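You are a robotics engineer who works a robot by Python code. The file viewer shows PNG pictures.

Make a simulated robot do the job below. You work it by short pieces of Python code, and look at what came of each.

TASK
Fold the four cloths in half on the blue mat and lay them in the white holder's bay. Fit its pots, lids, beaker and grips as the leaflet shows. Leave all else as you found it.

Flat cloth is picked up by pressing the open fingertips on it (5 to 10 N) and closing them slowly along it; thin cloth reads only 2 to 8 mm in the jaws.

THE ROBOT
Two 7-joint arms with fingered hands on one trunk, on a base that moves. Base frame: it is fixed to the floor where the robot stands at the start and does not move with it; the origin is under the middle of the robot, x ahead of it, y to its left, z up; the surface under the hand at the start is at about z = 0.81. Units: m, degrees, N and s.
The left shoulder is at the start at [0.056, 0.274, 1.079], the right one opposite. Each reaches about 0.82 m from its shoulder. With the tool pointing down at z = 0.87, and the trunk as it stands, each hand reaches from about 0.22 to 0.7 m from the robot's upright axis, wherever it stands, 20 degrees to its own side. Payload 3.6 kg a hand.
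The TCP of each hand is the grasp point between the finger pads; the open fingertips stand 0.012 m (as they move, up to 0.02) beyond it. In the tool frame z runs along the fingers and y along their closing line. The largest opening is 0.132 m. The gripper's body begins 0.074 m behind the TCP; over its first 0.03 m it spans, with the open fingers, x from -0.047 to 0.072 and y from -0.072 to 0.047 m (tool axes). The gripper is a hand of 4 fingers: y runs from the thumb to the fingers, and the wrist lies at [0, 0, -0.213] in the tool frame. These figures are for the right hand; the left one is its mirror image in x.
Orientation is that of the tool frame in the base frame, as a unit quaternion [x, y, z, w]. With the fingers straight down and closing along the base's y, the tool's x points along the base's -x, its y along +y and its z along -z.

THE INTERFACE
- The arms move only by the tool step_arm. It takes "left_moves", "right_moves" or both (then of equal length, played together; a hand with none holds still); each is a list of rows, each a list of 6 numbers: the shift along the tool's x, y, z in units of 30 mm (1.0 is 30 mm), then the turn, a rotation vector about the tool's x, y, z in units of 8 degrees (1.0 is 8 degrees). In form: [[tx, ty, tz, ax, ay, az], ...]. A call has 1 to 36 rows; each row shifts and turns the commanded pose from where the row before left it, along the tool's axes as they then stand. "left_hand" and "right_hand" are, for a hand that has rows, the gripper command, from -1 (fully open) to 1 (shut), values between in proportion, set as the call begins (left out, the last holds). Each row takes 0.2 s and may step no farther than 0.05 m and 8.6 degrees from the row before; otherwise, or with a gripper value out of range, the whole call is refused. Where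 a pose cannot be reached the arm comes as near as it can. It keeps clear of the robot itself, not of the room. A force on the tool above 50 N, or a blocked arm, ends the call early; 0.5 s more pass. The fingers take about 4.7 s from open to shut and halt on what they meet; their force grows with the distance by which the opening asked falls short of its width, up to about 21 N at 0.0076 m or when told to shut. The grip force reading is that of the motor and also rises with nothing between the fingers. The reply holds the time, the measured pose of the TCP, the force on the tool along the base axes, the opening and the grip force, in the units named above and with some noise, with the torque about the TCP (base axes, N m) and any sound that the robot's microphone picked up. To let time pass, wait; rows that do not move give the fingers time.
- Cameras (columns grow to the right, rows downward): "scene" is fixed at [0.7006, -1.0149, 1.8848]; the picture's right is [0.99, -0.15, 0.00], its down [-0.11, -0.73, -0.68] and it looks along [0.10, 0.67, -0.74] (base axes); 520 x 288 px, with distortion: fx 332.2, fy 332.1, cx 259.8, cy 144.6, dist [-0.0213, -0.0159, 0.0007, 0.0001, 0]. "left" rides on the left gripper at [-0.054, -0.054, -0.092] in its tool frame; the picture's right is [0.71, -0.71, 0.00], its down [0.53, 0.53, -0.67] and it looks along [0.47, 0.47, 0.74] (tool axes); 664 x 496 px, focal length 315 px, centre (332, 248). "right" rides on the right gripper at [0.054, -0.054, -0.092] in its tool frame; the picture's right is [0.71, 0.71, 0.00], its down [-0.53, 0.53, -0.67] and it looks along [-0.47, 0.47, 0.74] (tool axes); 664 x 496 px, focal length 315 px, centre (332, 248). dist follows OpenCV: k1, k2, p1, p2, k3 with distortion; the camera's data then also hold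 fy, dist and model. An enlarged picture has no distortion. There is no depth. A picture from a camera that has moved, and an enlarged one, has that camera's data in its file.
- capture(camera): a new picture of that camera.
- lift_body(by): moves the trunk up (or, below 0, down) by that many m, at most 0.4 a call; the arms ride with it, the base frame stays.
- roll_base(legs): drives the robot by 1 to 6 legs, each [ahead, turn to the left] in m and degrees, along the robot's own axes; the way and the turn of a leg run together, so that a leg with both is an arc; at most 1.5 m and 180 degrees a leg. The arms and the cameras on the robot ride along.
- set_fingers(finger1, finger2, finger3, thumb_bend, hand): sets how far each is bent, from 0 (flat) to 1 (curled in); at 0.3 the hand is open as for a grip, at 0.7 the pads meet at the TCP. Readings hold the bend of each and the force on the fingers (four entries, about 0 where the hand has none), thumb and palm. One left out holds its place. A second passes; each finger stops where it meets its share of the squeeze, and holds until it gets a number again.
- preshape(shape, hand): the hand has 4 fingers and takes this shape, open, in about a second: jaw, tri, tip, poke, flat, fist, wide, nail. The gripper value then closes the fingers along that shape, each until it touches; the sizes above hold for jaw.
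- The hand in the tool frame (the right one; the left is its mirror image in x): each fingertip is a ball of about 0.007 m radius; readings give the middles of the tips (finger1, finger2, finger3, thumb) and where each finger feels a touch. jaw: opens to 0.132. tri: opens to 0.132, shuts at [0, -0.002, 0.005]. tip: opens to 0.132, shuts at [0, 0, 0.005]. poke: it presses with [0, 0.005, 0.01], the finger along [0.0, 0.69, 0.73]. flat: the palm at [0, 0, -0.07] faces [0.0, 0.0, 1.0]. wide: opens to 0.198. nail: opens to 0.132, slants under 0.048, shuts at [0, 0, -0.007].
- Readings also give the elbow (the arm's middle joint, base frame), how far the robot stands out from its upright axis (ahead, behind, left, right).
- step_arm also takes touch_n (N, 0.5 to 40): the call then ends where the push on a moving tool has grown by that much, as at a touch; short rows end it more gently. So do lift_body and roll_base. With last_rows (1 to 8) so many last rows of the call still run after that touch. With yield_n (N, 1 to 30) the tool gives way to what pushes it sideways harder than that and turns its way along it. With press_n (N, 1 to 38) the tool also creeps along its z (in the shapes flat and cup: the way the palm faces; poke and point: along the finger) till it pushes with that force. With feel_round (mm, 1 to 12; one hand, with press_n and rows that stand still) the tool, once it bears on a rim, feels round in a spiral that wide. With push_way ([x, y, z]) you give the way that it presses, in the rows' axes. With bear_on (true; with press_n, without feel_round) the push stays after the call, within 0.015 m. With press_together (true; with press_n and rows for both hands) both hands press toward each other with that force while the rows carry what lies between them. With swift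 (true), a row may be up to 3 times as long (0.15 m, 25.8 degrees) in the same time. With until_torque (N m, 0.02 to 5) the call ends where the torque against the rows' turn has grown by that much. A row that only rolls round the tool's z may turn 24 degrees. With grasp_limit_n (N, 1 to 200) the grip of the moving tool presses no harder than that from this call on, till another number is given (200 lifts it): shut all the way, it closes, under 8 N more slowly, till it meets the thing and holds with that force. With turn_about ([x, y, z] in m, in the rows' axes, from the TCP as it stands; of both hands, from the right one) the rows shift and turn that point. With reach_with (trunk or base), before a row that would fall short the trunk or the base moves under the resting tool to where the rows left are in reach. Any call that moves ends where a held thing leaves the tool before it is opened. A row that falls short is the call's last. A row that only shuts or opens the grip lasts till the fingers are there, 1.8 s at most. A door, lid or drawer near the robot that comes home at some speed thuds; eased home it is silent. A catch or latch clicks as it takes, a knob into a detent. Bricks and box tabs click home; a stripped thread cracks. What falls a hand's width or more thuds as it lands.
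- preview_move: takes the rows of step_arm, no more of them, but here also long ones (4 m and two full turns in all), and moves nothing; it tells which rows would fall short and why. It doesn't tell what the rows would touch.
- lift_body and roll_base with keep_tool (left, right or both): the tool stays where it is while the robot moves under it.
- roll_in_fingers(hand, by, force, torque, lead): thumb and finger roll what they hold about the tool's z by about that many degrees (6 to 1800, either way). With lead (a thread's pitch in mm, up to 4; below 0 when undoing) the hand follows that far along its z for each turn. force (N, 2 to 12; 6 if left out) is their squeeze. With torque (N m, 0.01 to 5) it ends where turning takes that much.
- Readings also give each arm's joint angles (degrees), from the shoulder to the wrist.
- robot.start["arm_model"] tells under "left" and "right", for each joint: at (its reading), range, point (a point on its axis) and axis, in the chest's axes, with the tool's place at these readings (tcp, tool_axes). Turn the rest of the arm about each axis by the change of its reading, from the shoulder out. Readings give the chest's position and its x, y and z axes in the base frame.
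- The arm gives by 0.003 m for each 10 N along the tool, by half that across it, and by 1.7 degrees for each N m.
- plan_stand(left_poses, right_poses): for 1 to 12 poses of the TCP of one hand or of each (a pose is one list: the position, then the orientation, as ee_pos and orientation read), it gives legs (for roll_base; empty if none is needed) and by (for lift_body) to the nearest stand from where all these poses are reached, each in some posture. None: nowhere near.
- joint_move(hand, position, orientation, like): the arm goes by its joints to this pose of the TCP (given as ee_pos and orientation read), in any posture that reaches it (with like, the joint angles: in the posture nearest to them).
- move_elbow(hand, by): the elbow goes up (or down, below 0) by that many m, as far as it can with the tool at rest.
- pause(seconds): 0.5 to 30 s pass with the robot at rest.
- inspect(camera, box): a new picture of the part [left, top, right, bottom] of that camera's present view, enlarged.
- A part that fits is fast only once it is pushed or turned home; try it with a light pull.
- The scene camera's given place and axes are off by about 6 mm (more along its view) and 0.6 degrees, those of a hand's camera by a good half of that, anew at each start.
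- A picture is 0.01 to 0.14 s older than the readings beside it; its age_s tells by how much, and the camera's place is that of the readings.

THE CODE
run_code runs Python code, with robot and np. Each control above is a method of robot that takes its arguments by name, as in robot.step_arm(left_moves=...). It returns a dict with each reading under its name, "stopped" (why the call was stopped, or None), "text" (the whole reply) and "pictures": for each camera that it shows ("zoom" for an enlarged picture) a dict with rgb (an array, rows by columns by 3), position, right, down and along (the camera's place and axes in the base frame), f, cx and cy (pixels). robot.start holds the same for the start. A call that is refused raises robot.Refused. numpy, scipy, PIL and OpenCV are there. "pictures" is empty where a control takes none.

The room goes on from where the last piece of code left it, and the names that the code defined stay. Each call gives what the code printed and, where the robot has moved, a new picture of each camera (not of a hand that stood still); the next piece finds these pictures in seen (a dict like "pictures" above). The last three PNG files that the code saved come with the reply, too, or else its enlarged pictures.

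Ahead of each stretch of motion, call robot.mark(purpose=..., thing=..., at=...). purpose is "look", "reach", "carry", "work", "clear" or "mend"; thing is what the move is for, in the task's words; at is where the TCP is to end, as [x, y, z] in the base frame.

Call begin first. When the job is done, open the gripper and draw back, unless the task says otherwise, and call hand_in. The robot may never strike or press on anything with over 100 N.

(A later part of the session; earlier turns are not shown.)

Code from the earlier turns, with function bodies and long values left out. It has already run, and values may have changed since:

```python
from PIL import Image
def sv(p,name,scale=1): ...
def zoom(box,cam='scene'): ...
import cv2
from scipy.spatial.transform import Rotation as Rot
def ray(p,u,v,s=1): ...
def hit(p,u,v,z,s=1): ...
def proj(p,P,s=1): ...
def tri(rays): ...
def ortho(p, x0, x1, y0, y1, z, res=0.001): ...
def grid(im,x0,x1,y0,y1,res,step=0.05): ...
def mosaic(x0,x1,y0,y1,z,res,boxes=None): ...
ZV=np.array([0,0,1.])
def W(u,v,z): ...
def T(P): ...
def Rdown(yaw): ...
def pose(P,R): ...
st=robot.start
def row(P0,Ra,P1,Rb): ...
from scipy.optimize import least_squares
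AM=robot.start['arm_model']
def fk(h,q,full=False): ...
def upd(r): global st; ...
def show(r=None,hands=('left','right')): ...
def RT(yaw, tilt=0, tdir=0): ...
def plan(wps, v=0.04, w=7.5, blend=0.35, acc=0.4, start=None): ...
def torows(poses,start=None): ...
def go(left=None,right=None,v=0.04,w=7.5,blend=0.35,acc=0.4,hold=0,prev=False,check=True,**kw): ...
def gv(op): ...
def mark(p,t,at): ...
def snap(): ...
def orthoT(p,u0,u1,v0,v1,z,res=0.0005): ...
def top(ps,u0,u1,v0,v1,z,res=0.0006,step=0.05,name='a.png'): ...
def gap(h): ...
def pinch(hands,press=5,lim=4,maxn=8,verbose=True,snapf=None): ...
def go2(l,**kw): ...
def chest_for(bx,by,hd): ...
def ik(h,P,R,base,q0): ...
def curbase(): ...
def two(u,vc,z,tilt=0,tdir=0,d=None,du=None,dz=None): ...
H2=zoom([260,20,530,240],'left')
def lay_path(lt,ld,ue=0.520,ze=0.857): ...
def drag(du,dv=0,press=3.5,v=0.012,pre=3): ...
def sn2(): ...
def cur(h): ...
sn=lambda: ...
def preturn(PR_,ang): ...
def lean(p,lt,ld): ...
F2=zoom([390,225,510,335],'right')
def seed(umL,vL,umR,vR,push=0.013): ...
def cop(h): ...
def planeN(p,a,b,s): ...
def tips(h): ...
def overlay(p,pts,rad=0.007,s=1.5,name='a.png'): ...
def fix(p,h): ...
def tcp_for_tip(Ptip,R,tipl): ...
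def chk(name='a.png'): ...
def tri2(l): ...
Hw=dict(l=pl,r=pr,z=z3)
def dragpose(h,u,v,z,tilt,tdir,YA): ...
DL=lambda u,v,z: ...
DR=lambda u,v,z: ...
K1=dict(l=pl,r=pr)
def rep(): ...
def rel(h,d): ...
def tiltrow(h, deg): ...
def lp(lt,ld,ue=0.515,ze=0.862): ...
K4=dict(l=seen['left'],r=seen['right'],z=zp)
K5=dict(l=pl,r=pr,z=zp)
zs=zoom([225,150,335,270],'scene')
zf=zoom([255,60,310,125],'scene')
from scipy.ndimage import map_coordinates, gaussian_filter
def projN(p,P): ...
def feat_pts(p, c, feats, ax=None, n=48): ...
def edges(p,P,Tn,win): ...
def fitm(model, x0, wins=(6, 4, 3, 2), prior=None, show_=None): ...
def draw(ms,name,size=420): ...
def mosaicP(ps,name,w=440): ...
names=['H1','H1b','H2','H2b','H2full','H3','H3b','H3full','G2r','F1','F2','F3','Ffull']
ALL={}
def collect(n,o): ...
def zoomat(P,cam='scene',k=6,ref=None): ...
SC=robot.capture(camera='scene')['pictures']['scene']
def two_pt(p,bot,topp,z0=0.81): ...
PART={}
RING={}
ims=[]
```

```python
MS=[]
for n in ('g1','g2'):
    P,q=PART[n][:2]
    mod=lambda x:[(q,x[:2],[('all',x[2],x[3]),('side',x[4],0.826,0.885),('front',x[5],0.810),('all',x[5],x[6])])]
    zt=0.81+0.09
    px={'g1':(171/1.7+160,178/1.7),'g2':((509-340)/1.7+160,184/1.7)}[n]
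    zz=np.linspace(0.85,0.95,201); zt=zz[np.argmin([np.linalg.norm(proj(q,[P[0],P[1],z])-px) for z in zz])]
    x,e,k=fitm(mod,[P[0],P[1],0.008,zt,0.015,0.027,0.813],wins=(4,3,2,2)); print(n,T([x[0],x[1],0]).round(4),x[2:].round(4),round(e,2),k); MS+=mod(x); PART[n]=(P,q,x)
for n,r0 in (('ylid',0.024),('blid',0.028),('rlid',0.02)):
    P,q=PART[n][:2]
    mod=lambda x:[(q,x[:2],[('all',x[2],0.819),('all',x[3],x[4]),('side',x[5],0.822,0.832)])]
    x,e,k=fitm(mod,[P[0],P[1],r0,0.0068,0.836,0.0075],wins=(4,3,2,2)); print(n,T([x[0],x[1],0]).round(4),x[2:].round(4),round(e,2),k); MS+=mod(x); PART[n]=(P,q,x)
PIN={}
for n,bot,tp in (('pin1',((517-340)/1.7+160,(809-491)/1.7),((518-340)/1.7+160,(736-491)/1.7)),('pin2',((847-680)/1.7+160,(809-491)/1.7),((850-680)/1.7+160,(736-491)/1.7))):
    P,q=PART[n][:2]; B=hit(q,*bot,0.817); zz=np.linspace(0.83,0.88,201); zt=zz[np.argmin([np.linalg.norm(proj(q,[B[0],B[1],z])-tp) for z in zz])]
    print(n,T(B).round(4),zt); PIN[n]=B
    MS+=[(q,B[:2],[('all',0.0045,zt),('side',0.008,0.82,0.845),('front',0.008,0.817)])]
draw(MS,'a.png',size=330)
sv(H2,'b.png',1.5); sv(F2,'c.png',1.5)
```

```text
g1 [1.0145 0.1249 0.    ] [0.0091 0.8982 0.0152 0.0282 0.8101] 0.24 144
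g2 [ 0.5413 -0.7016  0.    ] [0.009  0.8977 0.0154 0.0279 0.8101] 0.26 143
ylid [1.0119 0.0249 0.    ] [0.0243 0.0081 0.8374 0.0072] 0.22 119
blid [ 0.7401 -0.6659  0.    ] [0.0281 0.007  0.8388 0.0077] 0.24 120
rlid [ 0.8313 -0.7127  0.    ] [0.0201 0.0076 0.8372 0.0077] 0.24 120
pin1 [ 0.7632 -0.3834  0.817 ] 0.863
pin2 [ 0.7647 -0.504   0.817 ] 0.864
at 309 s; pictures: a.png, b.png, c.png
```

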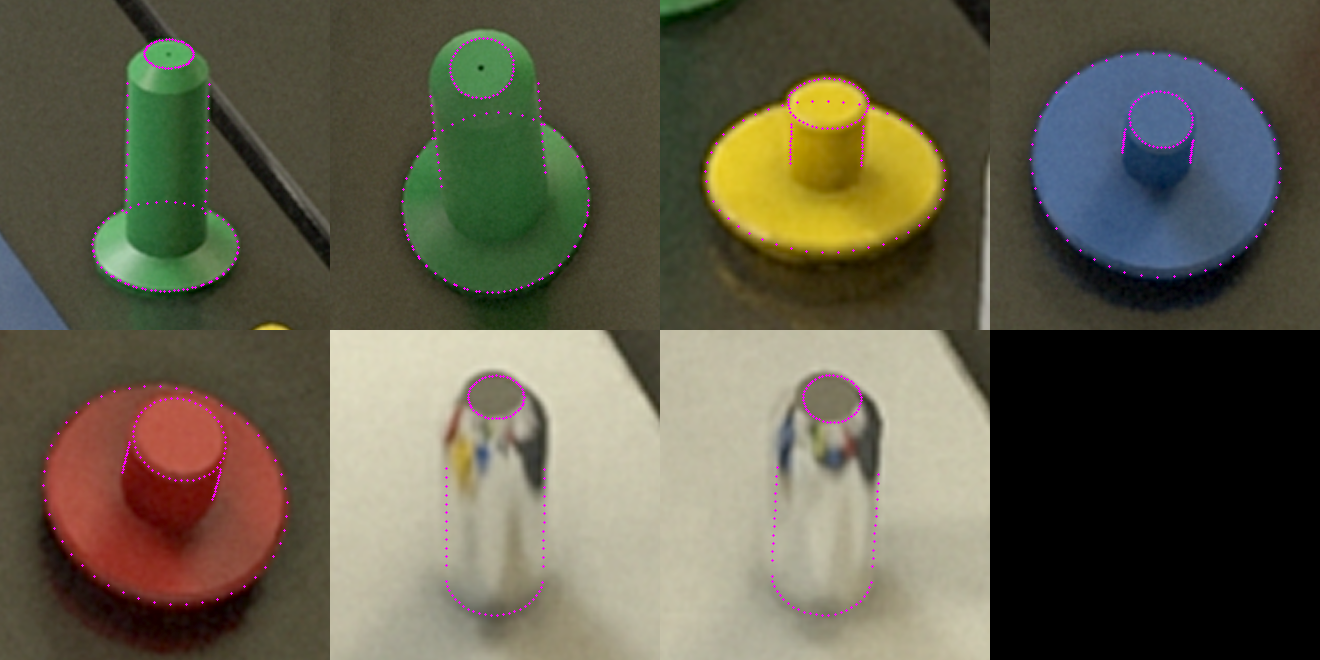

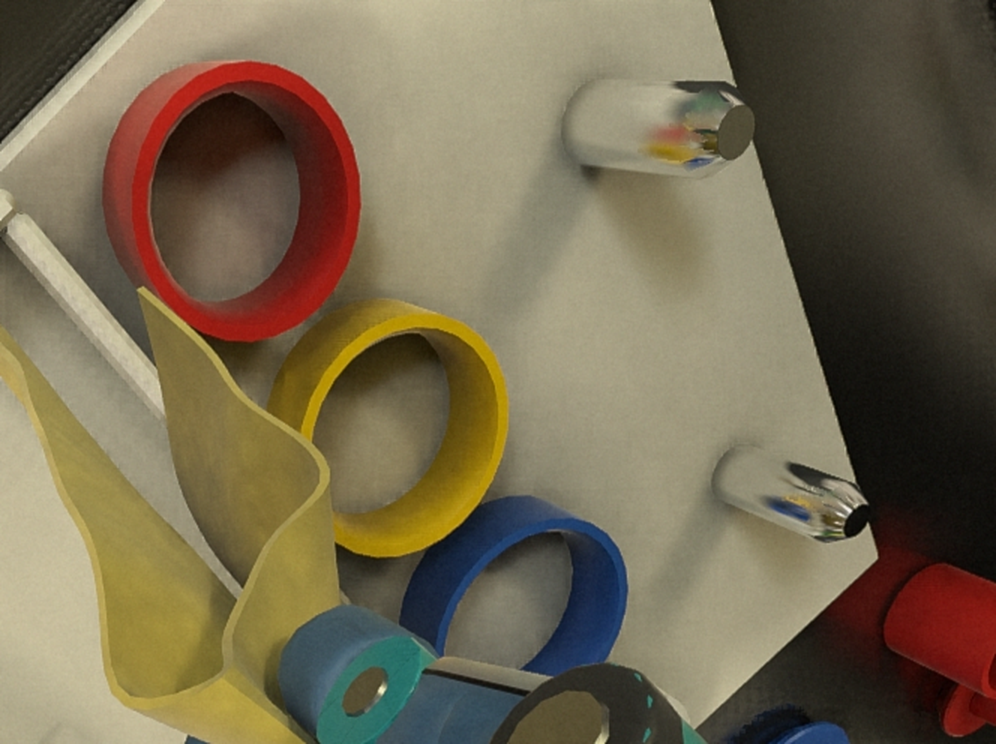

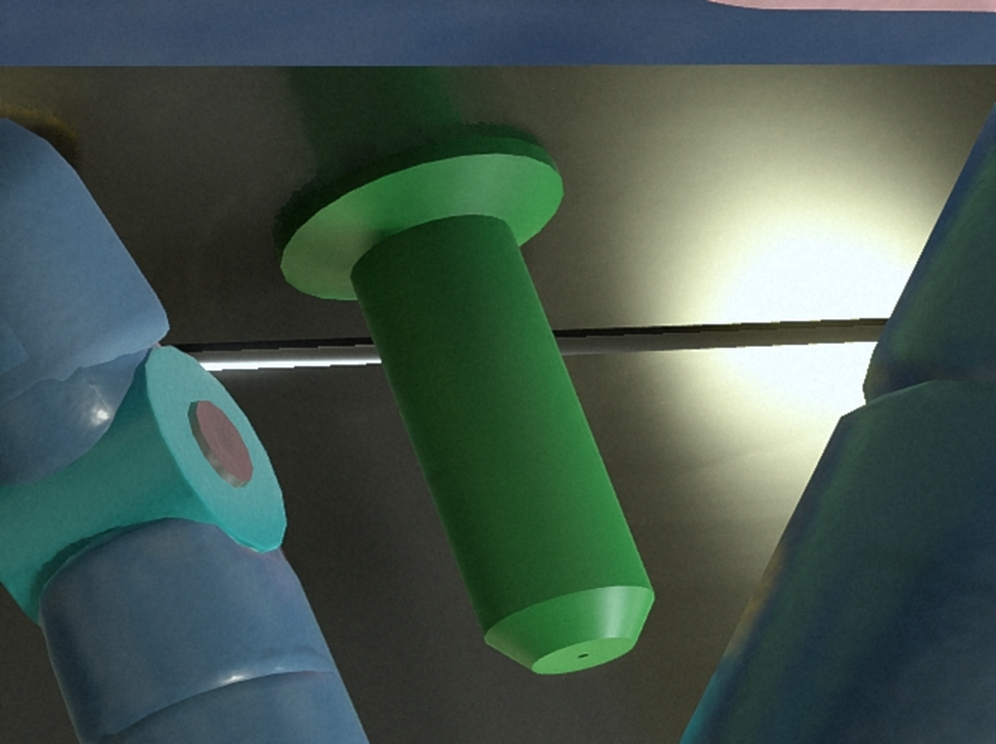

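```python
zb=zoom([60,170,260,288],'scene'); 
b=curbase(); hd=np.radians(b[2]); ex=np.array([np.cos(hd),np.sin(hd),0]); ey=np.array([-np.sin(hd),np.cos(hd),0]); c=np.array([b[0],b[1],0])
im=cv2.resize(zb['rgb'].astype(np.uint8),None,fx=2.5,fy=2.5,interpolation=cv2.INTER_CUBIC); im=(255*(im/255.)**0.7).astype(np.uint8)
for z,col in ((0.02,(255,0,0)),(0.2,(255,255,0))):
    pts=[proj(zb,c+ex*a+ey*bb+ZV*z,2.5) for a,bb in ((.25,.21),(.25,-.21),(-.25,-.21),(-.25,.21))]
    cv2.polylines(im,[np.int32(pts)],True,col,1)
for z in (0.0,0.15,0.3):
    cv2.polylines(im,[np.int32([proj(zb,W(0.45,v,z),2.5) for v in (0.3,-0.78)])],False,(0,255,255),1)
Image.fromarray(im).save('a.png')
print(AM['left'].keys()); print(np.round(AM['left']['point'],4)); print(np.round(AM['left']['axis'],3)); print(AM['left']['at'],AM['left']['tcp'])
print(st['stands out'],st['trunk travel left (down, up)'])
print(robot.plan_stand(left_poses=[list(W(1.0145,0.125,0.84))+list(RT(90,12,20).as_quat())])['text'][:600])
```

```text
dict_keys(['at', 'range', 'point', 'axis', 'slides', 'tcp', 'tool_axes'])
[[0.0188 0.2146 0.0014]
 [0.0371 0.2743 0.0284]
 [0.1006 0.3259 0.0738]
 [0.266  0.423  0.1824]
 [0.3484 0.3838 0.2141]
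 [0.4913 0.2557 0.2535]
 [0.4956 0.2557 0.1987]]
[[ 0.    -0.955 -0.296]
 [-0.405 -0.27   0.874]
 [-0.678 -0.552 -0.485]
 [ 0.44   0.223 -0.87 ]
 [-0.729  0.654 -0.201]
 [ 0.659  0.751  0.052]
 [-0.079  0.     0.997]]
[113.81, 59.28, -86.6, 76.61, -65.67, 98.21, -49.14] [0.5081, 0.2557, 0.0413]
[0.63, 0.26, 0.35, 0.54] [-0.333, 0.343]
legs: [[0.0, -90.0], [-0.15, 0.0], [0.0, 30.0]]
by: 0.0
at 309 s; pictures: scene, a.png
```

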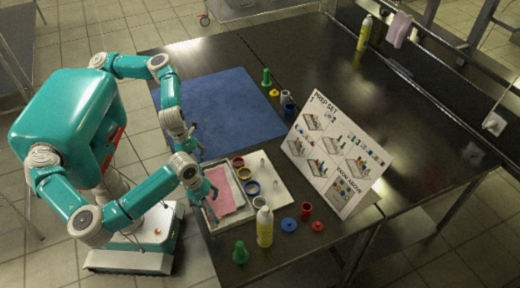

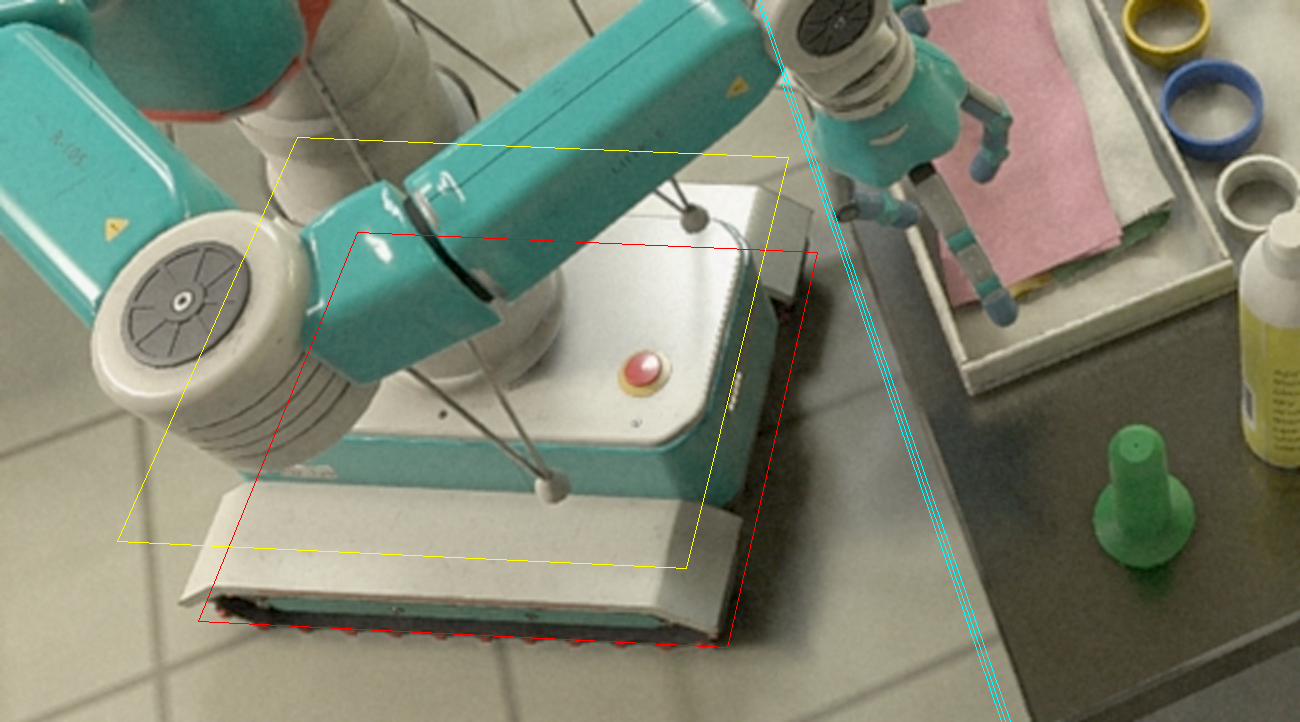

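```python
def base_from_pivot(pu,pv,th):
    Hh=15.3-th; p=W(pu,pv,0); return (p[0]-0.052*np.cos(np.radians(Hh)),p[1]-0.052*np.sin(np.radians(Hh)),Hh)
BA=base_from_pivot(0.148,-0.035,71); BB=base_from_pivot(0.195,-0.25,84)
def elbow_of(h,q,base):
    c,A=chest_for(*base); pts=np.array(AM[h]['point']); ax=np.array(AM[h]['axis']); dq=np.radians(np.array(q)-AM[h]['at']); p=pts[3].copy()
    for j in (2,1,0): p=pts[j]+Rot.from_rotvec(ax[j]/np.linalg.norm(ax[j])*dq[j]).apply(p-pts[j])
    return T(c+A@p)
q0=np.array([96,90,-90,30,-80,80,-120.])
for n,base,u,v,z,R in [('g1',BA,1.0145,0.125,0.838,RT(-60,7,5)),('g1hov',BA,1.0145,0.125,0.94,RT(-60,9,5)),('pin1',BA,0.763,-0.383,0.845,RT(-135,7,-70)),('pin1',BB,0.763,-0.383,0.845,RT(-135)),
   ('g2',BB,0.541,-0.70,0.838,RT(-135)),('pin2',BB,0.765,-0.504,0.845,RT(-135)),('beaker',BB,1.029,-0.0575,0.865,RT(-45,3,15)),('blue',BB,1.016,-0.135,0.846,RT(-45)),('yel',BB,1.025,-0.24,0.846,RT(45,10,-90)),
   ('red',BB,0.819,-0.645,0.846,RT(-135)),('rlid',BB,0.831,-0.713,0.835,RT(-135,6,-55)),('blid',BB,0.74,-0.666,0.835,RT(-135)),('ylid',BB,1.012,0.025,0.835,RT(-45,4,25)),
   ('rring',BB,0.677,-0.336,0.853,RT(-135)),('rringH',BB,0.677,-0.336,0.97,RT(-135)),('yring',BB,0.677,-0.40,0.853,RT(-135)),('wring',BB,0.679,-0.548,0.87,RT(-135))]:
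    q,e,ea=ik('left',W(u,v,z),R,base,q0); print(n,q.round(0),round(e,1),round(ea,1),elbow_of('left',q,base).round(2))
for px in ((45,240),(43,27),(201,24)): print(px,T(hit(SC,*px,0.0)).round(2))
print('table top corner',T(hit(SC,36,2,0.85)).round(2),T(hit(SC,0,108,0.85)).round(2))
sv(SC,'a.png',2.4)
```

```text
g1 [  59.  107. -114.   43.  -33.   63. -145.] 0.0 0.0 [0.71 0.13 1.13]
g1hov [  87.  115. -111.   43.  -61.   78. -138.] 0.0 0.0 [0.69 0.16 1.15]
pin1 [  86.   70.  -89.   67.  -77.   72. -141.] 0.0 0.0 [ 0.69 -0.08  1.11]
pin1 [  88.  129. -104.  125.  -82.   68. -132.] 0.0 0.0 [ 0.75 -0.11  1.16]
g2 [  92.   61.  -91.   86.  -79.   75. -100.] 0.0 0.0 [ 0.68 -0.46  1.12]
pin2 [  87.  107.  -99.  107.  -78.   70. -127.] 0.0 0.0 [ 0.77 -0.23  1.15]
beaker [  55.  122. -144.   50.   -1.   63. -151.] 0.1 0.0 [ 0.75 -0.14  1.17]
blue [  85.  131. -133.   58.  -47.   67. -123.] 0.0 0.0 [ 0.74 -0.1   1.15]
yel [  85.  123. -131.   57.  -35.   64.  -31.] 0.0 0.0 [ 0.76 -0.14  1.15]
red [  82.   80.  -91.   62.  -72.   78. -144.] 0.0 0.0 [ 0.75 -0.37  1.11]
rlid [  81.   66.  -88.   41.  -74.   76. -151.] 0.0 0.0 [ 0.71 -0.43  1.08]
blid [  85.   77.  -92.   74.  -75.   75. -130.] 0.0 0.0 [ 0.74 -0.38  1.11]
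ylid [ -63.  103.  -60.   45.   38.   67. -169.] 4.4 1.7 [ 0.77 -0.13  1.13]
rring [ 121.  144. -124.  141.  -91.   90. -121.] 9.0 2.7 [ 0.73 -0.06  1.07]
rringH [ 100.  142.  -81.  141.  -65.   95. -121.] 0.0 0.0 [ 0.72 -0.05  1.14]
yring [  89.  124. -100.  138.  -85.   70. -112.] 0.0 0.0 [ 0.76 -0.14  1.16]
wring [  91.   98.  -94.  112.  -78.   75. -111.] 0.0 0.0 [ 0.77 -0.28  1.15]
(45, 240) [-0.43  0.22  0.  ]
(43, 27) [-0.46  3.15  0.  ]
(201, 24) [1.25 2.43 0.  ]
table top corner [-0.12  1.64  0.85] [-0.26  0.43  0.85]
at 309 s; pictures: a.png
```

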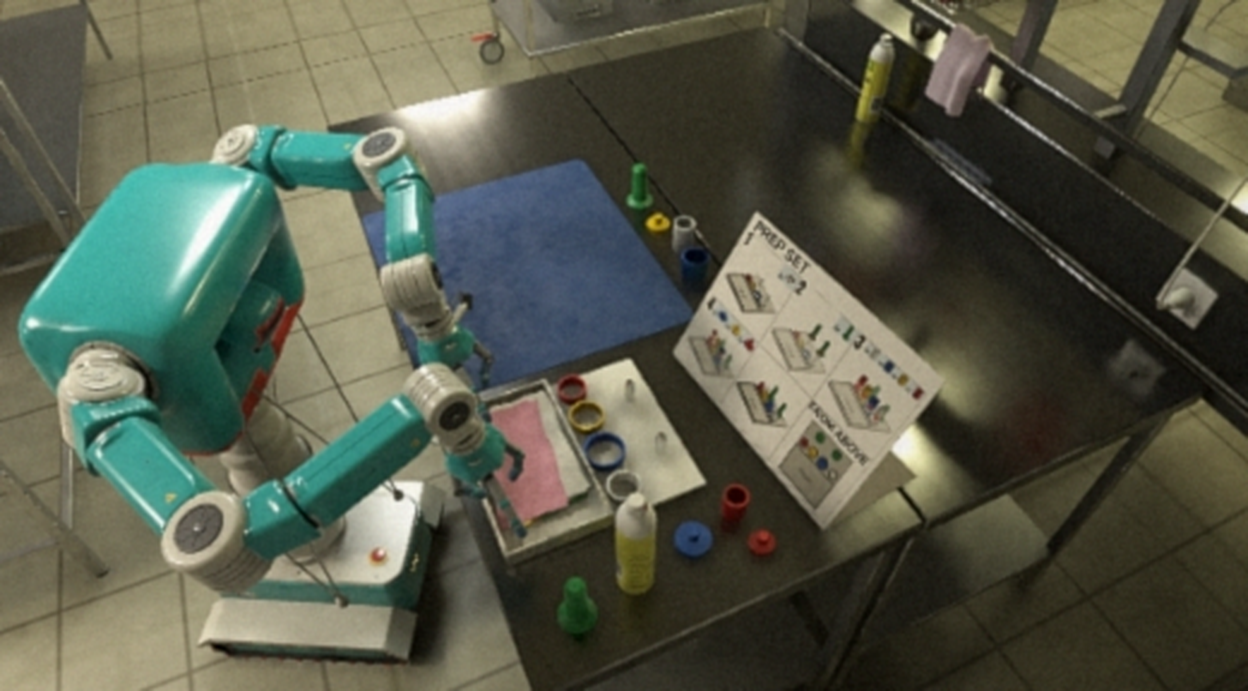

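```python
rng=np.random.default_rng(0)
def ikbest(h,P,R,base,dz=0,n=8):
    best=None; rg=np.array(AM[h]['range'])
    for i in range(n):
        qi=q0+rng.normal(0,25,7)*(i>0)
        q,e,ea=ik(h,P-ZV*dz,R,base,qi); m=np.minimum(q-rg[:,0],rg[:,1]-q)[[0,1,2,3,4,5]].min(); m=min(m,q[3]-15)
        sc=e+ea*3-m*0.2
        if best is None or sc<best[0]: best=(sc,q,e,ea,m)
    return best[1:]
for pu,pv,th in ((0.185,-0.19,82),(0.19,-0.22,84)):
    BB=base_from_pivot(pu,pv,th); c,A=chest_for(*BB); print('stand',pu,pv,th,'shoulder',T(c+A@np.array(AM['left']['point'][1])).round(3))
    for n,u,v,z,R,dz in [('beaker',1.029,-0.0575,0.865,RT(-45),0),('ylid',1.012,0.025,0.835,RT(-45),0),('red',0.819,-0.645,0.846,RT(-135),0),('rlid',0.831,-0.713,0.835,RT(-135,8,-55),0),('rlid',0.831,-0.713,0.835,RT(-135,12,-55),0),
       ('rring',0.677,-0.336,0.853,RT(-135),0),('rring',0.677,-0.336,0.853,RT(-135),0.08),('rlidon',0.677,-0.336,0.885,RT(-135,8,-55),0.08),('rlidon',0.677,-0.336,0.885,RT(-135,8,125),0)]:
        q,e,ea,m=ikbest('left',W(u,v,z),R,BB,dz); print('  ',n,dz,q.round(0),round(e,1),round(ea,1),round(m))
c,A=chest_for(*BA); print(T(c+A@np.array(AM['left']['point'][1])).round(3))
for tl in (0,2,4): print(tl,ikbest('left',W(1.0145,0.125,0.838),RT(-45,tl,5),BA))
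```

```text
stand 0.185 -0.19 82 shoulder [ 0.457 -0.157  1.078]
   beaker 0 [  72.  119. -137.   45.  -24.   70. -135.] 0.0 0.0 10
   ylid 0 [  16.  110. -127.   47.   26.   67. -162.] 0.0 0.0 20
   red 0 [  84.   51.  -89.   11.  -71.   87. -166.] 1.2 0.4 -4
   rlid 0 [  84.   47.  -93.   11.  -69.   72. -163.] 17.4 5.1 -4
   rlid 0 [  83.   47.  -83.   11.  -79.   71. -163.] 10.5 3.0 -4
   rring 0 [ 122.  125. -129.  135.  -89.   79. -114.] 0.0 0.0 9
   rring 0.08 [ 104.  114. -132.  133.  -99.   57. -108.] 0.0 0.0 11
   rlidon 0.08 [  99.  122. -121.  140. -105.   61. -104.] 0.0 0.0 4
   rlidon 0 [ 114.  121. -116.  129.  -76.   85. -118.] 0.0 0.0 15
stand 0.19 -0.22 84 shoulder [ 0.463 -0.196  1.078]
   beaker 0 [ 106.  134. -137.   41.  -62.   80. -130.] 0.0 0.0 10
   ylid 0 [ -36.  106.  -89.   45.   40.   71. -169.] 0.0 0.0 30
   red 0 [  82.   72.  -89.   49.  -72.   81. -149.] 0.0 0.0 34
   rlid 0 [  82.   53.  -87.   15.  -73.   78. -163.] 0.1 0.0 0
   rlid 0 [  81.   63.  -88.   37.  -76.   70. -151.] 0.0 0.0 22
   rring 0 [ 118.  137. -124.  141.  -91.   84. -116.] 0.0 0.0 3
   rring 0.08 [ 100.  125. -130.  138. -103.   59. -110.] 0.0 0.0 6
   rlidon 0.08 [ 128.  144. -142.  141. -109.   81. -117.] 8.4 2.4 3
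   rlidon 0 [ 113.  132. -114.  135.  -78.   89. -118.] 0.0 0.0 9
[0.409 0.05  1.078]
0 (array([  41.0393,   91.7085, -101.5059,   11.3298,  -23.4097,   83.8324, -139.0107]), np.float64(0.9689613188181168), np.float64(0.29884509962176525), np.float64(-3.6702499007600053))
2 (array([  36.8937,   99.0295,  -87.6966,   26.4279,  -34.1469,   76.1342, -133.5779]), np.float64(0.00544678377902445), np.float64(0.0018844596547523081), np.float64(11.427854365564677))
4 (array([  39.8306,  102.9994,  -92.3527,   34.7634,  -33.3453,   70.1805, -131.4982]), np.float64(0.002789629438378753), np.float64(0.0013494121171316814), np.float64(19.763390148309604))
at 309 s; pictures: none, as the robot has not moved
```

```python
G1=W(1.0145,0.125,0.838)
mark('reach','green grip',G1)
wp=[(W(0.60,-0.22,0.975),RT(60,10,-20)),(W(0.84,0.11,0.965),RT(-45,8,0))]
go(left=wp,prev=True,v=0.045,w=8.2)
r=upd(robot.preshape(shape='jaw',hand='left'))
r=go(left=wp,v=0.045,w=8.2,left_hand=gv(0.07),grasp_limit_n=200)
show(hands=('left',))
r=upd(robot.roll_base(legs=[[-0.028,-46.0]],keep_tool='left'))
show(); b=curbase(); print(b,T([b[0],b[1],0]),b[2]-15.3, st['stands out'])
print(r['text'][:300])
```

```text
19 rows: every row is in reach
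t 314.2 stopped None base [0.1135, 0.0062, -11.2] chest [0.1286, 0.0031, 1.0556]
  left T [0.8392 0.1103 0.9649] z [ 0.142 -0.002 -0.99 ] y [0.699 0.708 0.099] F [0.8 0.3 0.2] op 0.0693 gf 0.2 q [90.9, 67.4, -73.0, 63.5, -87.1, 91.7, -92.6]
t 322.3 stopped None base [0.1286, 0.0396, -56.8] chest [0.1373, 0.0297, 1.055]
  left T [0.8676 0.0972 0.9242] z [ 0.225 -0.001 -0.974] y [0.671 0.726 0.154] F [-0.5 -1.9 -2.2] op 0.0695 gf 0.0 q [63.0, 146.3, -92.4, 105.2, -69.6, 58.3, -91.0]
  right T [ 0.006  -0.6311  0.9291] z [ 0.145 -0.151 -0.978] y [ 0.749 -0.629  0.208] F [-0.1  0.9 -0.2] op 0.0328 gf 0.0 q [78.1, 64.1, -56.1, 85.3, 88.7, -88.7, 5.7]
(np.float64(0.1283010817763122), np.float64(0.04353002063640469), np.float64(-56.94875060634156)) [0.1352 0.0081 0.    ] -72.24875060634156 [0.63, 0.26, 0.78, 0.56]
t: 322.3
left_ee_pos: [0.8112, 0.3227, 0.9242]
left_orientation: [0.242, 0.964, 0.055, 0.099]
left_force: [0.0, -2.0, -2.2]
left_wrist_torque: [0.15, 0.0, 0.06]
left_opening: 0.0695
left_grasp_force: 0.0
left_shape: jaw
left_bend: [0.49, 0.49, 0.49, 0.49]
left_finger forces: [0.1, 0.0, 0.1, 0.0, 0.1
at 322 s; pictures: scene, right, left
```

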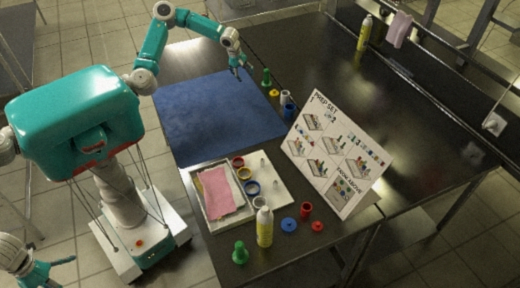

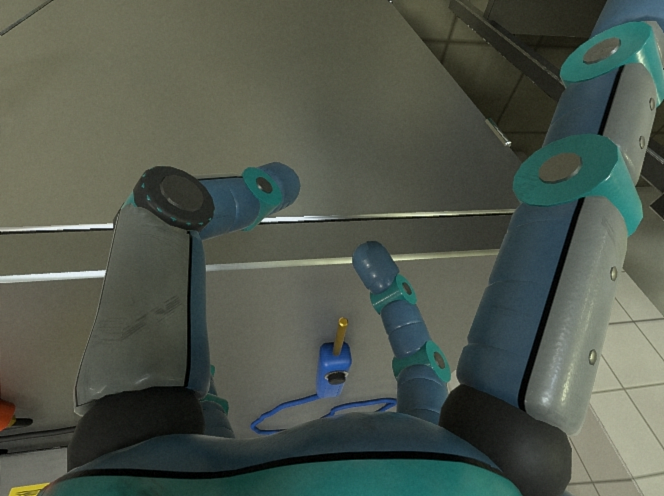

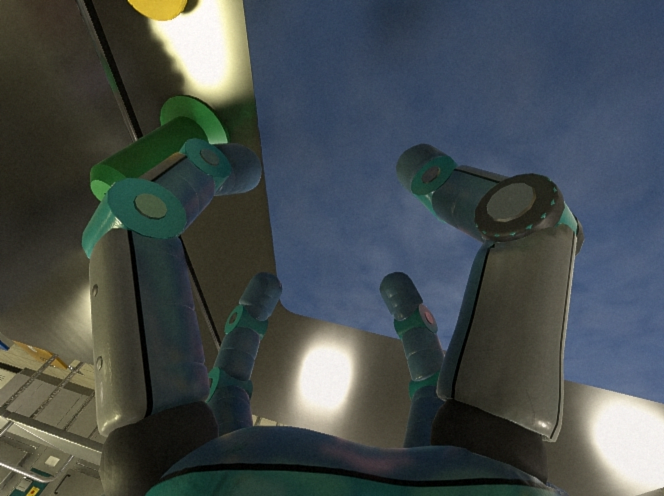

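```python
RA=seen['right']; LA=seen['left']
print(T(RA['position']),T(RA['along']),T(RA['right']),T(RA['down']))
sv(RA,'a.png',1.5); sv(Hw['l'],'b.png',1.5); sv(K4['l'],'c.png',1.5)
```

```text
[-0.0125 -0.5427  1.0062] [ 0.1565 -0.7697 -0.6189] [0.9867 0.0936 0.133 ] [-0.0444 -0.6316  0.7741]
at 322 s; pictures: a.png, b.png, c.png
```

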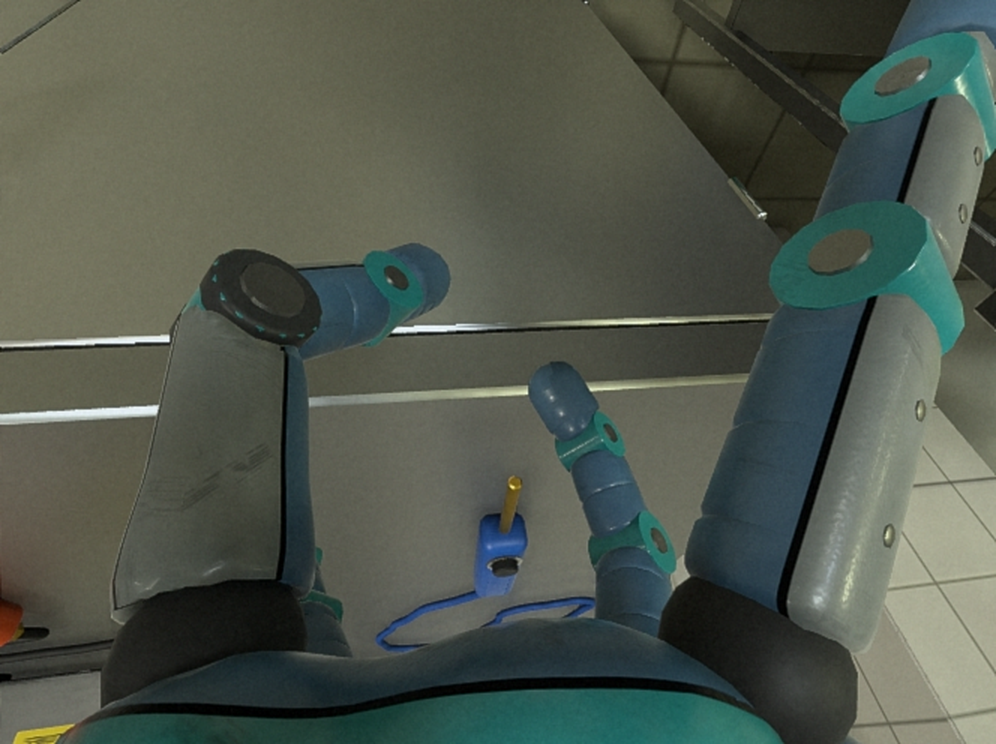

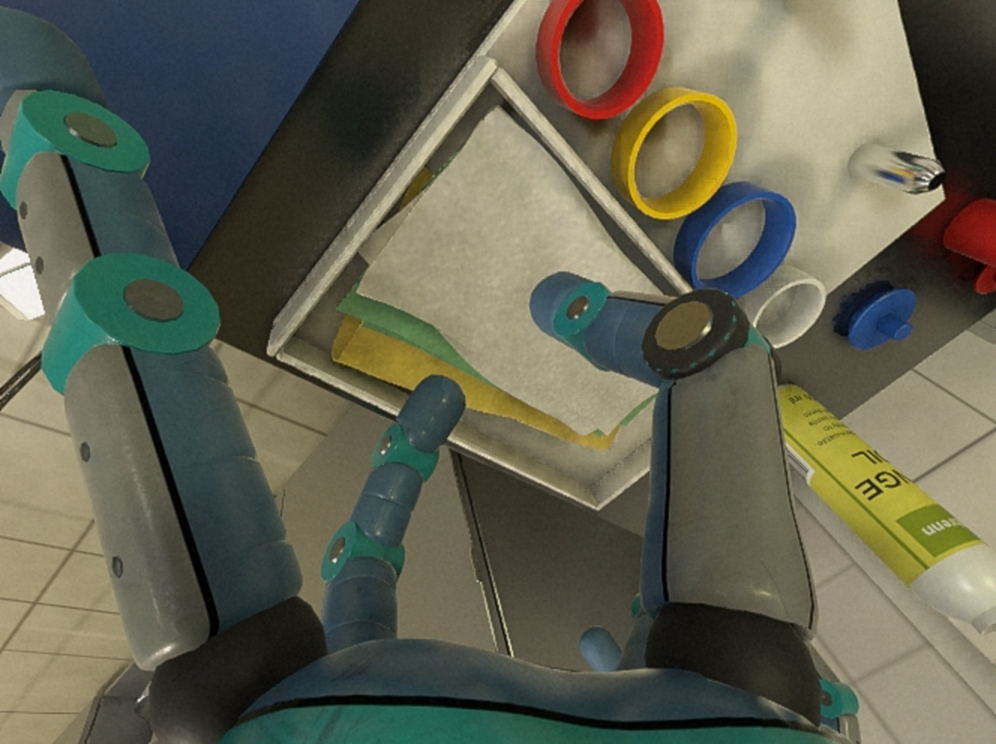

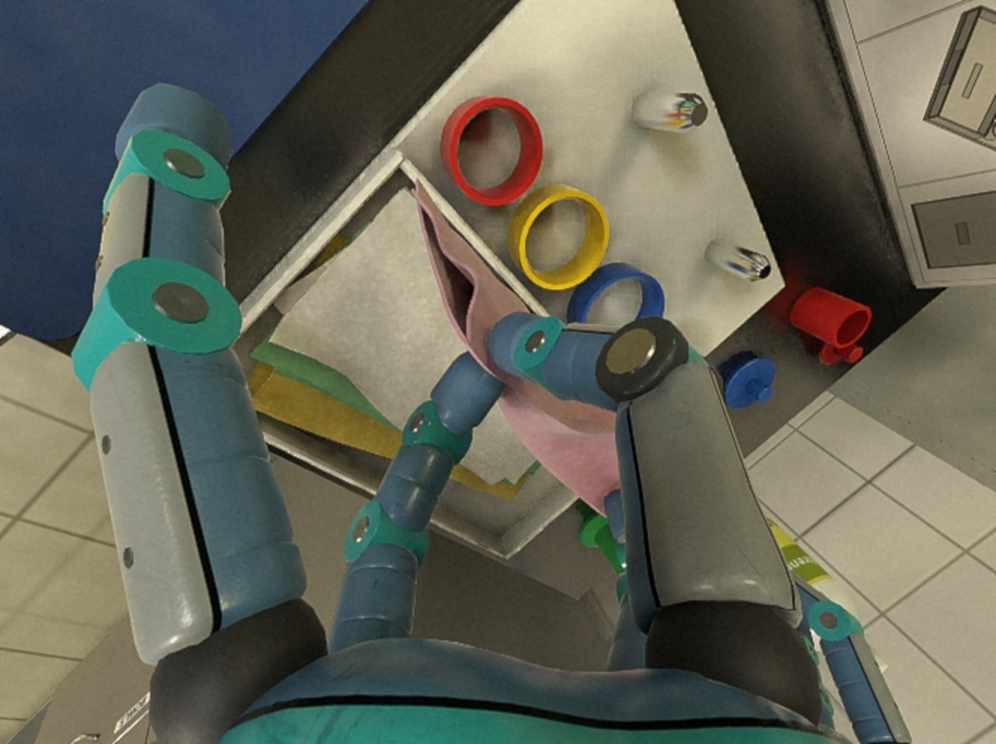

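```python
for nm,p,a,b_ in (('RA right edge',RA,(585,0),(775,232)),('RA topleft line',RA,(0,52),(80,0)),('RA white line1',RA,(0,345),(770,318)),('RA white line2',RA,(0,418),(745,380)),('Hw line',Hw['l'],(455,452),(507,650)),('Hw left edge',Hw['l'],(335,428),(285,487)),('K4 edge',K4['l'],(0,735),(150,600))):
    o,n=planeN(p,a,b_,1.5); print(nm,'normal',T(n).round(3),'at z=0',T(hit(p,*a,0,1.5)).round(2),T(hit(p,*b_,0,1.5)).round(2),' z=.5',T(hit(p,*a,0.5,1.5)).round(2),T(hit(p,*b_,0.5,1.5)).round(2),' z=.8',T(hit(p,*a,0.8,1.5)).round(2),T(hit(p,*b_,0.8,1.5)).round(2))
print(T(ray(RA,502,560,1.5)[1]))
print([T(hit(SC,x,287,z)).round(2) for x in (20,120,200) for z in (0,0.5,0.85)])
top([RA,Hw['l'],K5['l']],-0.8,0.7,-1.8,-0.3,0.0,res=0.0035,step=0.2,name='a.png')
sv(K5['l'],'b.png',1.5); sv(K5['r'],'c.png',1.5)
```

```text
RA right edge normal [-0.582 -0.813 -0.008] at z=0 [ 0.3  -0.76  0.  ] [ 0.96 -1.23  0.  ]  z=.5 [ 0.14 -0.65  0.5 ] [ 0.48 -0.89  0.5 ]  z=.8 [ 0.05 -0.59  0.8 ] [ 0.19 -0.68  0.8 ]
RA topleft line normal [ 0.447 -0.894  0.009] at z=0 [-0.68 -0.89  0.  ] [-0.52 -0.81  0.  ]  z=.5 [-0.35 -0.72  0.5 ] [-0.27 -0.68  0.5 ]  z=.8 [-0.15 -0.61  0.8 ] [-0.12 -0.6   0.8 ]
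RA white line1 normal [ 0.005 -0.698  0.717] at z=0 [-1.12 -1.58  0.  ] [ 1.15 -1.57  0.  ]  z=.5 [-0.57 -1.07  0.5 ] [ 0.57 -1.06  0.5 ]  z=.8 [-0.24 -0.76  0.8 ] [ 0.23 -0.75  0.8 ]
RA white line2 normal [-0.001 -0.592  0.806] at z=0 [-1.32 -1.91  0.  ] [ 1.25 -1.91  0.  ]  z=.5 [-0.67 -1.23  0.5 ] [ 0.62 -1.23  0.5 ]  z=.8 [-0.28 -0.82  0.8 ] [ 0.25 -0.82  0.8 ]
Hw line normal [-0.782  0.623  0.004] at z=0 [-0.12 -1.16  0.  ] [-1.15 -2.45  0.  ]  z=.5 [ 0.22 -0.74  0.5 ] [-0.32 -1.42  0.5 ]  z=.8 [ 0.43 -0.48  0.8 ] [ 0.18 -0.8   0.8 ]
Hw left edge normal [-0.028  0.903 -0.429] at z=0 [-0.22 -0.79  0.  ] [-0.5  -0.79  0.  ]  z=.5 [ 0.17 -0.54  0.5 ] [ 0.02 -0.54  0.5 ]  z=.8 [ 0.4  -0.39  0.8 ] [ 0.34 -0.39  0.8 ]
K4 edge normal [-0.041 -0.87   0.491] at z=0 [-1.35 -0.78  0.  ] [-0.7  -0.81  0.  ]  z=.5 [-0.44 -0.54  0.5 ] [-0.09 -0.56  0.5 ]  z=.8 [ 0.1 -0.4  0.8] [ 0.27 -0.41  0.8 ]
[ 0.1363 -0.9478 -0.2882]
[array([-0.57, -0.03,  0.  ]), array([-0.31, -0.33,  0.5 ]), array([-0.13, -0.54,  0.85]), array([-0.04, -0.25,  0.  ]), array([ 0.08, -0.49,  0.5 ]), array([ 0.16, -0.66,  0.85]), array([ 0.37, -0.43,  0.  ]), array([ 0.38, -0.62,  0.5 ]), array([ 0.39, -0.76,  0.85])]
at 322 s; pictures: a.png, b.png, c.png
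```

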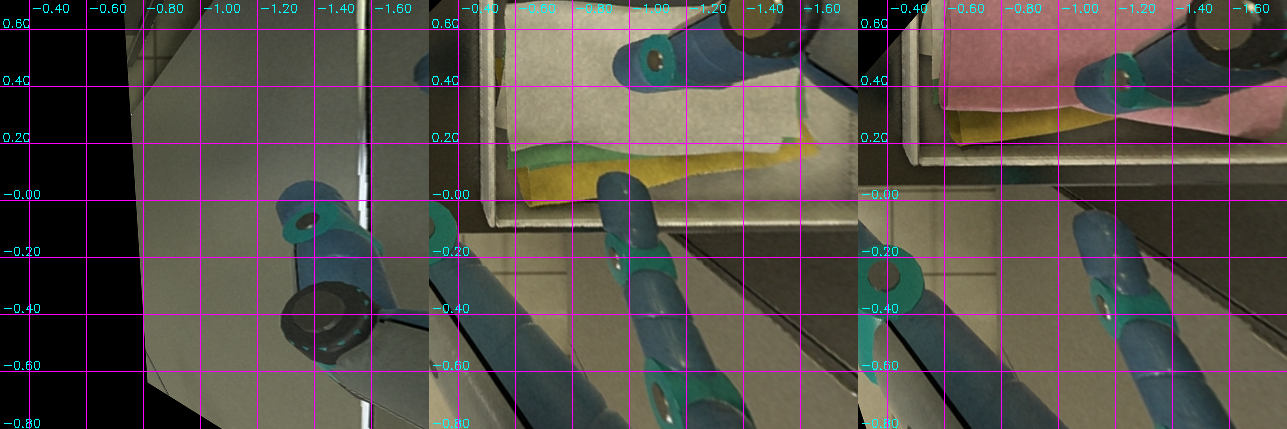

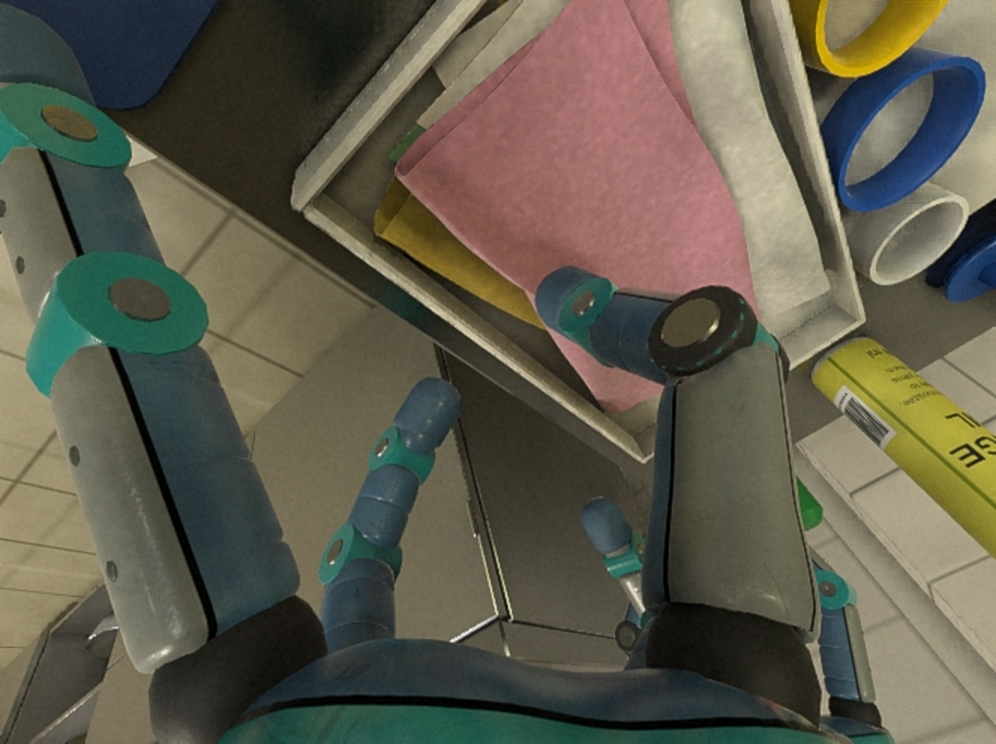

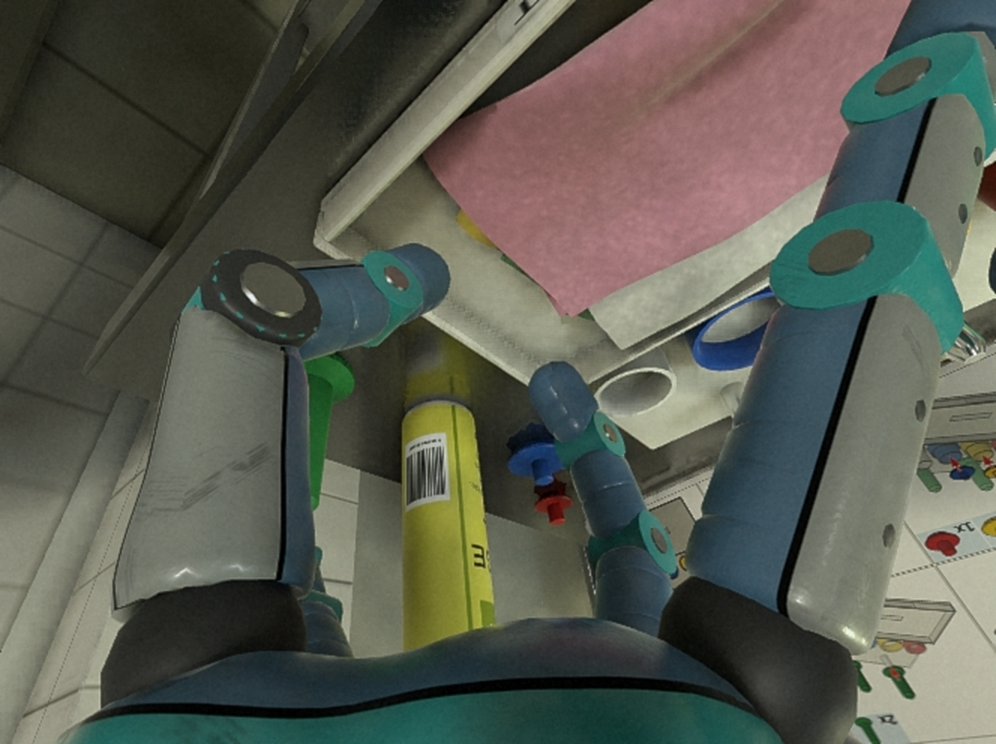

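```python
GF=lambda z0:[('all',0.0091,z0+0.090),('side',0.0152,z0+0.016,z0+0.078),('front',0.028,z0),('front',0.028,z0+0.003)]
print(T(cur('right')[0]))
Rr=cur('right')[1]
wl=[(W(0.94,0.115,0.948),RT(-45,8,5)),(W(1.010,0.125,0.936),RT(-45,4,5))]
wr=[(W(-0.02,-0.50,0.955),Rr),(W(-0.05,-0.37,0.96),RT(-130,5,-60))]
go(left=wl,right=wr,prev=True)
mark('reach','green grip',G1)
r=go(left=wl,right=wr,v=0.04)
show()
LB=robot.capture(camera='left')['pictures']['left']
zg=zoomat(W(1.0145,0.125,0.86),'left',k=2,ref=LB); sv(zg,'a.png',1.5)
```

```text
[ 0.006  -0.6311  0.9291]
9 rows: every row is in reach
t 325.0 stopped None base [0.1294, 0.0433, -57.3] chest [0.1373, 0.0287, 1.055]
  left T [1.0005 0.1184 0.9408] z [ 0.033  0.037 -0.999] y [0.703 0.709 0.049] F [-0.  -0.1 -0.2] op 0.0695 gf 0.1 q [48.5, 113.2, -85.3, 37.7, -48.2, 84.0, -127.2]
  right T [-0.052  -0.3715  0.9594] z [ 0.045 -0.078 -0.996] y [ 0.76  -0.645  0.085] F [-0.3 -0.6 -0.8] op 0.0328 gf 0.1 q [76.0, 91.1, -45.8, 141.8, 110.0, -91.3, 39.6]
at 325 s; pictures: scene, right, left, a.png
```

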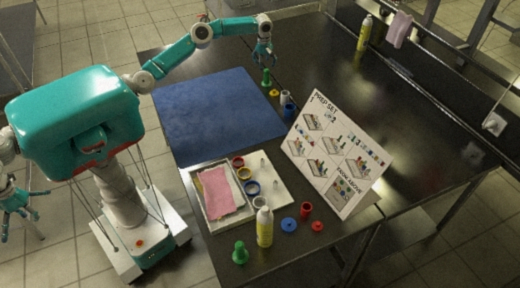

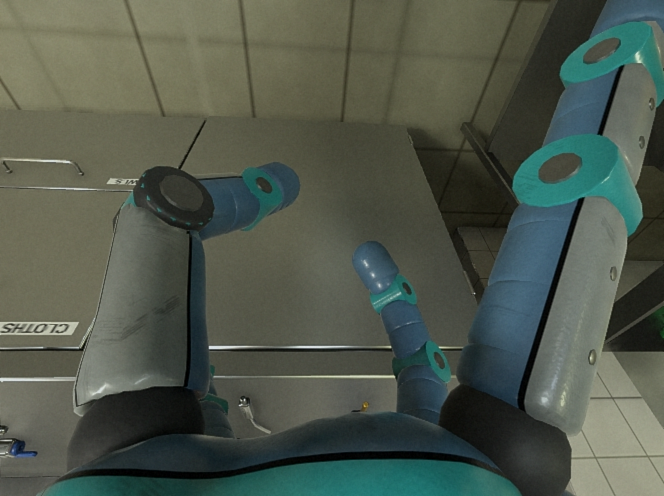

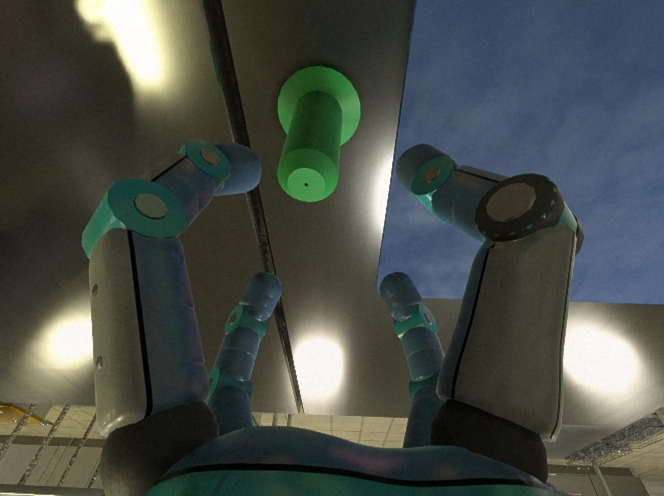

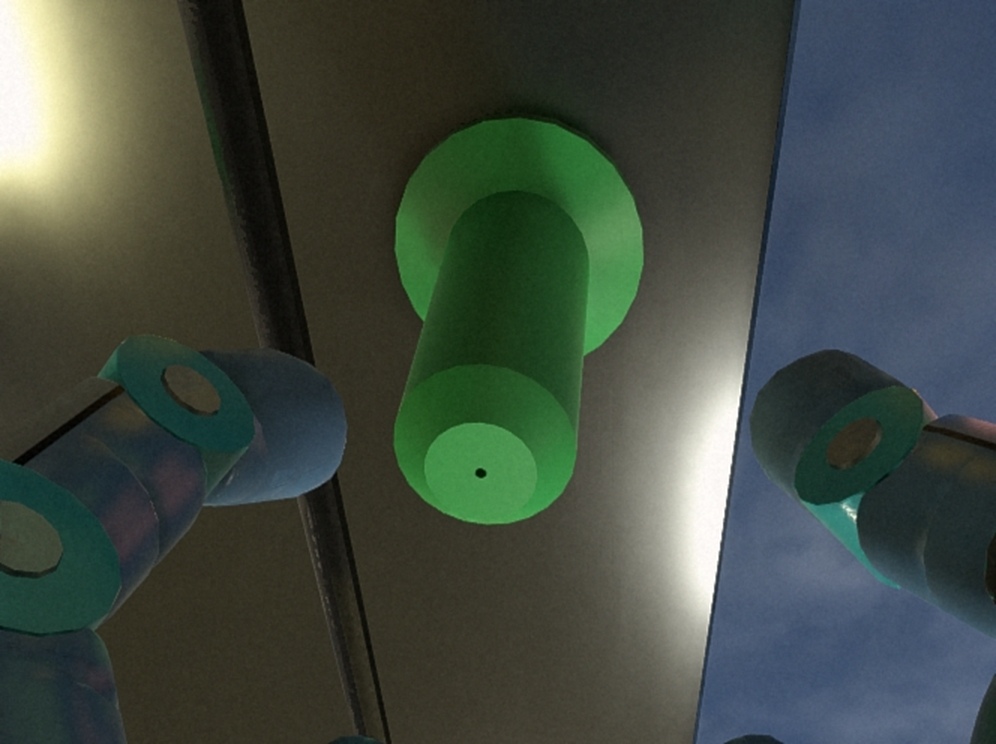

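```python
zgf=fix(zg,'left'); zgf['ws']=1.5
B=hit(zgf,519,242,0.815,s=1.5); print(T(B), T(hit(zgf,481,472,0.902,s=1.5)))
# unknown: x,y,z0, top height, top radius, shaft radius, shoulder height, cone top height
mod=lambda x:[(zgf,x[:3],[('all',x[4],x[3]),('side',x[5],0.018,0.075),('all',x[5],x[6]),('all',0.028,0.003),('front',x[5],x[7])])]
x,e,k=fitm(mod,[B[0],B[1],0.812,0.090,0.0091,0.0152,0.082,0.011],wins=(8,5,3,2),prior=lambda x:np.array([(x[5]-0.0153)*5000]))
print(T(x[:3]).round(4),x[3:].round(4),e,k); draw(mod(x),'a.png',size=700)
print([T(t).round(4) for t in tips('left')]); print(st['left_fingertips'])
overlay(fix(LB,'left'),tips('left'),name='b.png')
```

```text
[1.0121 0.1147 0.815 ] [1.0125 0.118  0.902 ]
[1.0128 0.1193 0.8078] [0.0926 0.009  0.0153 0.0848 0.0068] 0.2685757622703705 190
[array([1.0301, 0.0893, 0.9356]), array([1.0298, 0.1483, 0.9379]), array([0.9707, 0.1482, 0.9352]), array([0.9715, 0.0889, 0.9335])]
[[-0.0415, -0.0001, 0.0051], [0.0002, 0.0417, 0.0049], [0.0421, -0.0001, 0.0057], [-0.0002, -0.0417, 0.0053]]
at 325 s; pictures: a.png, b.png
```

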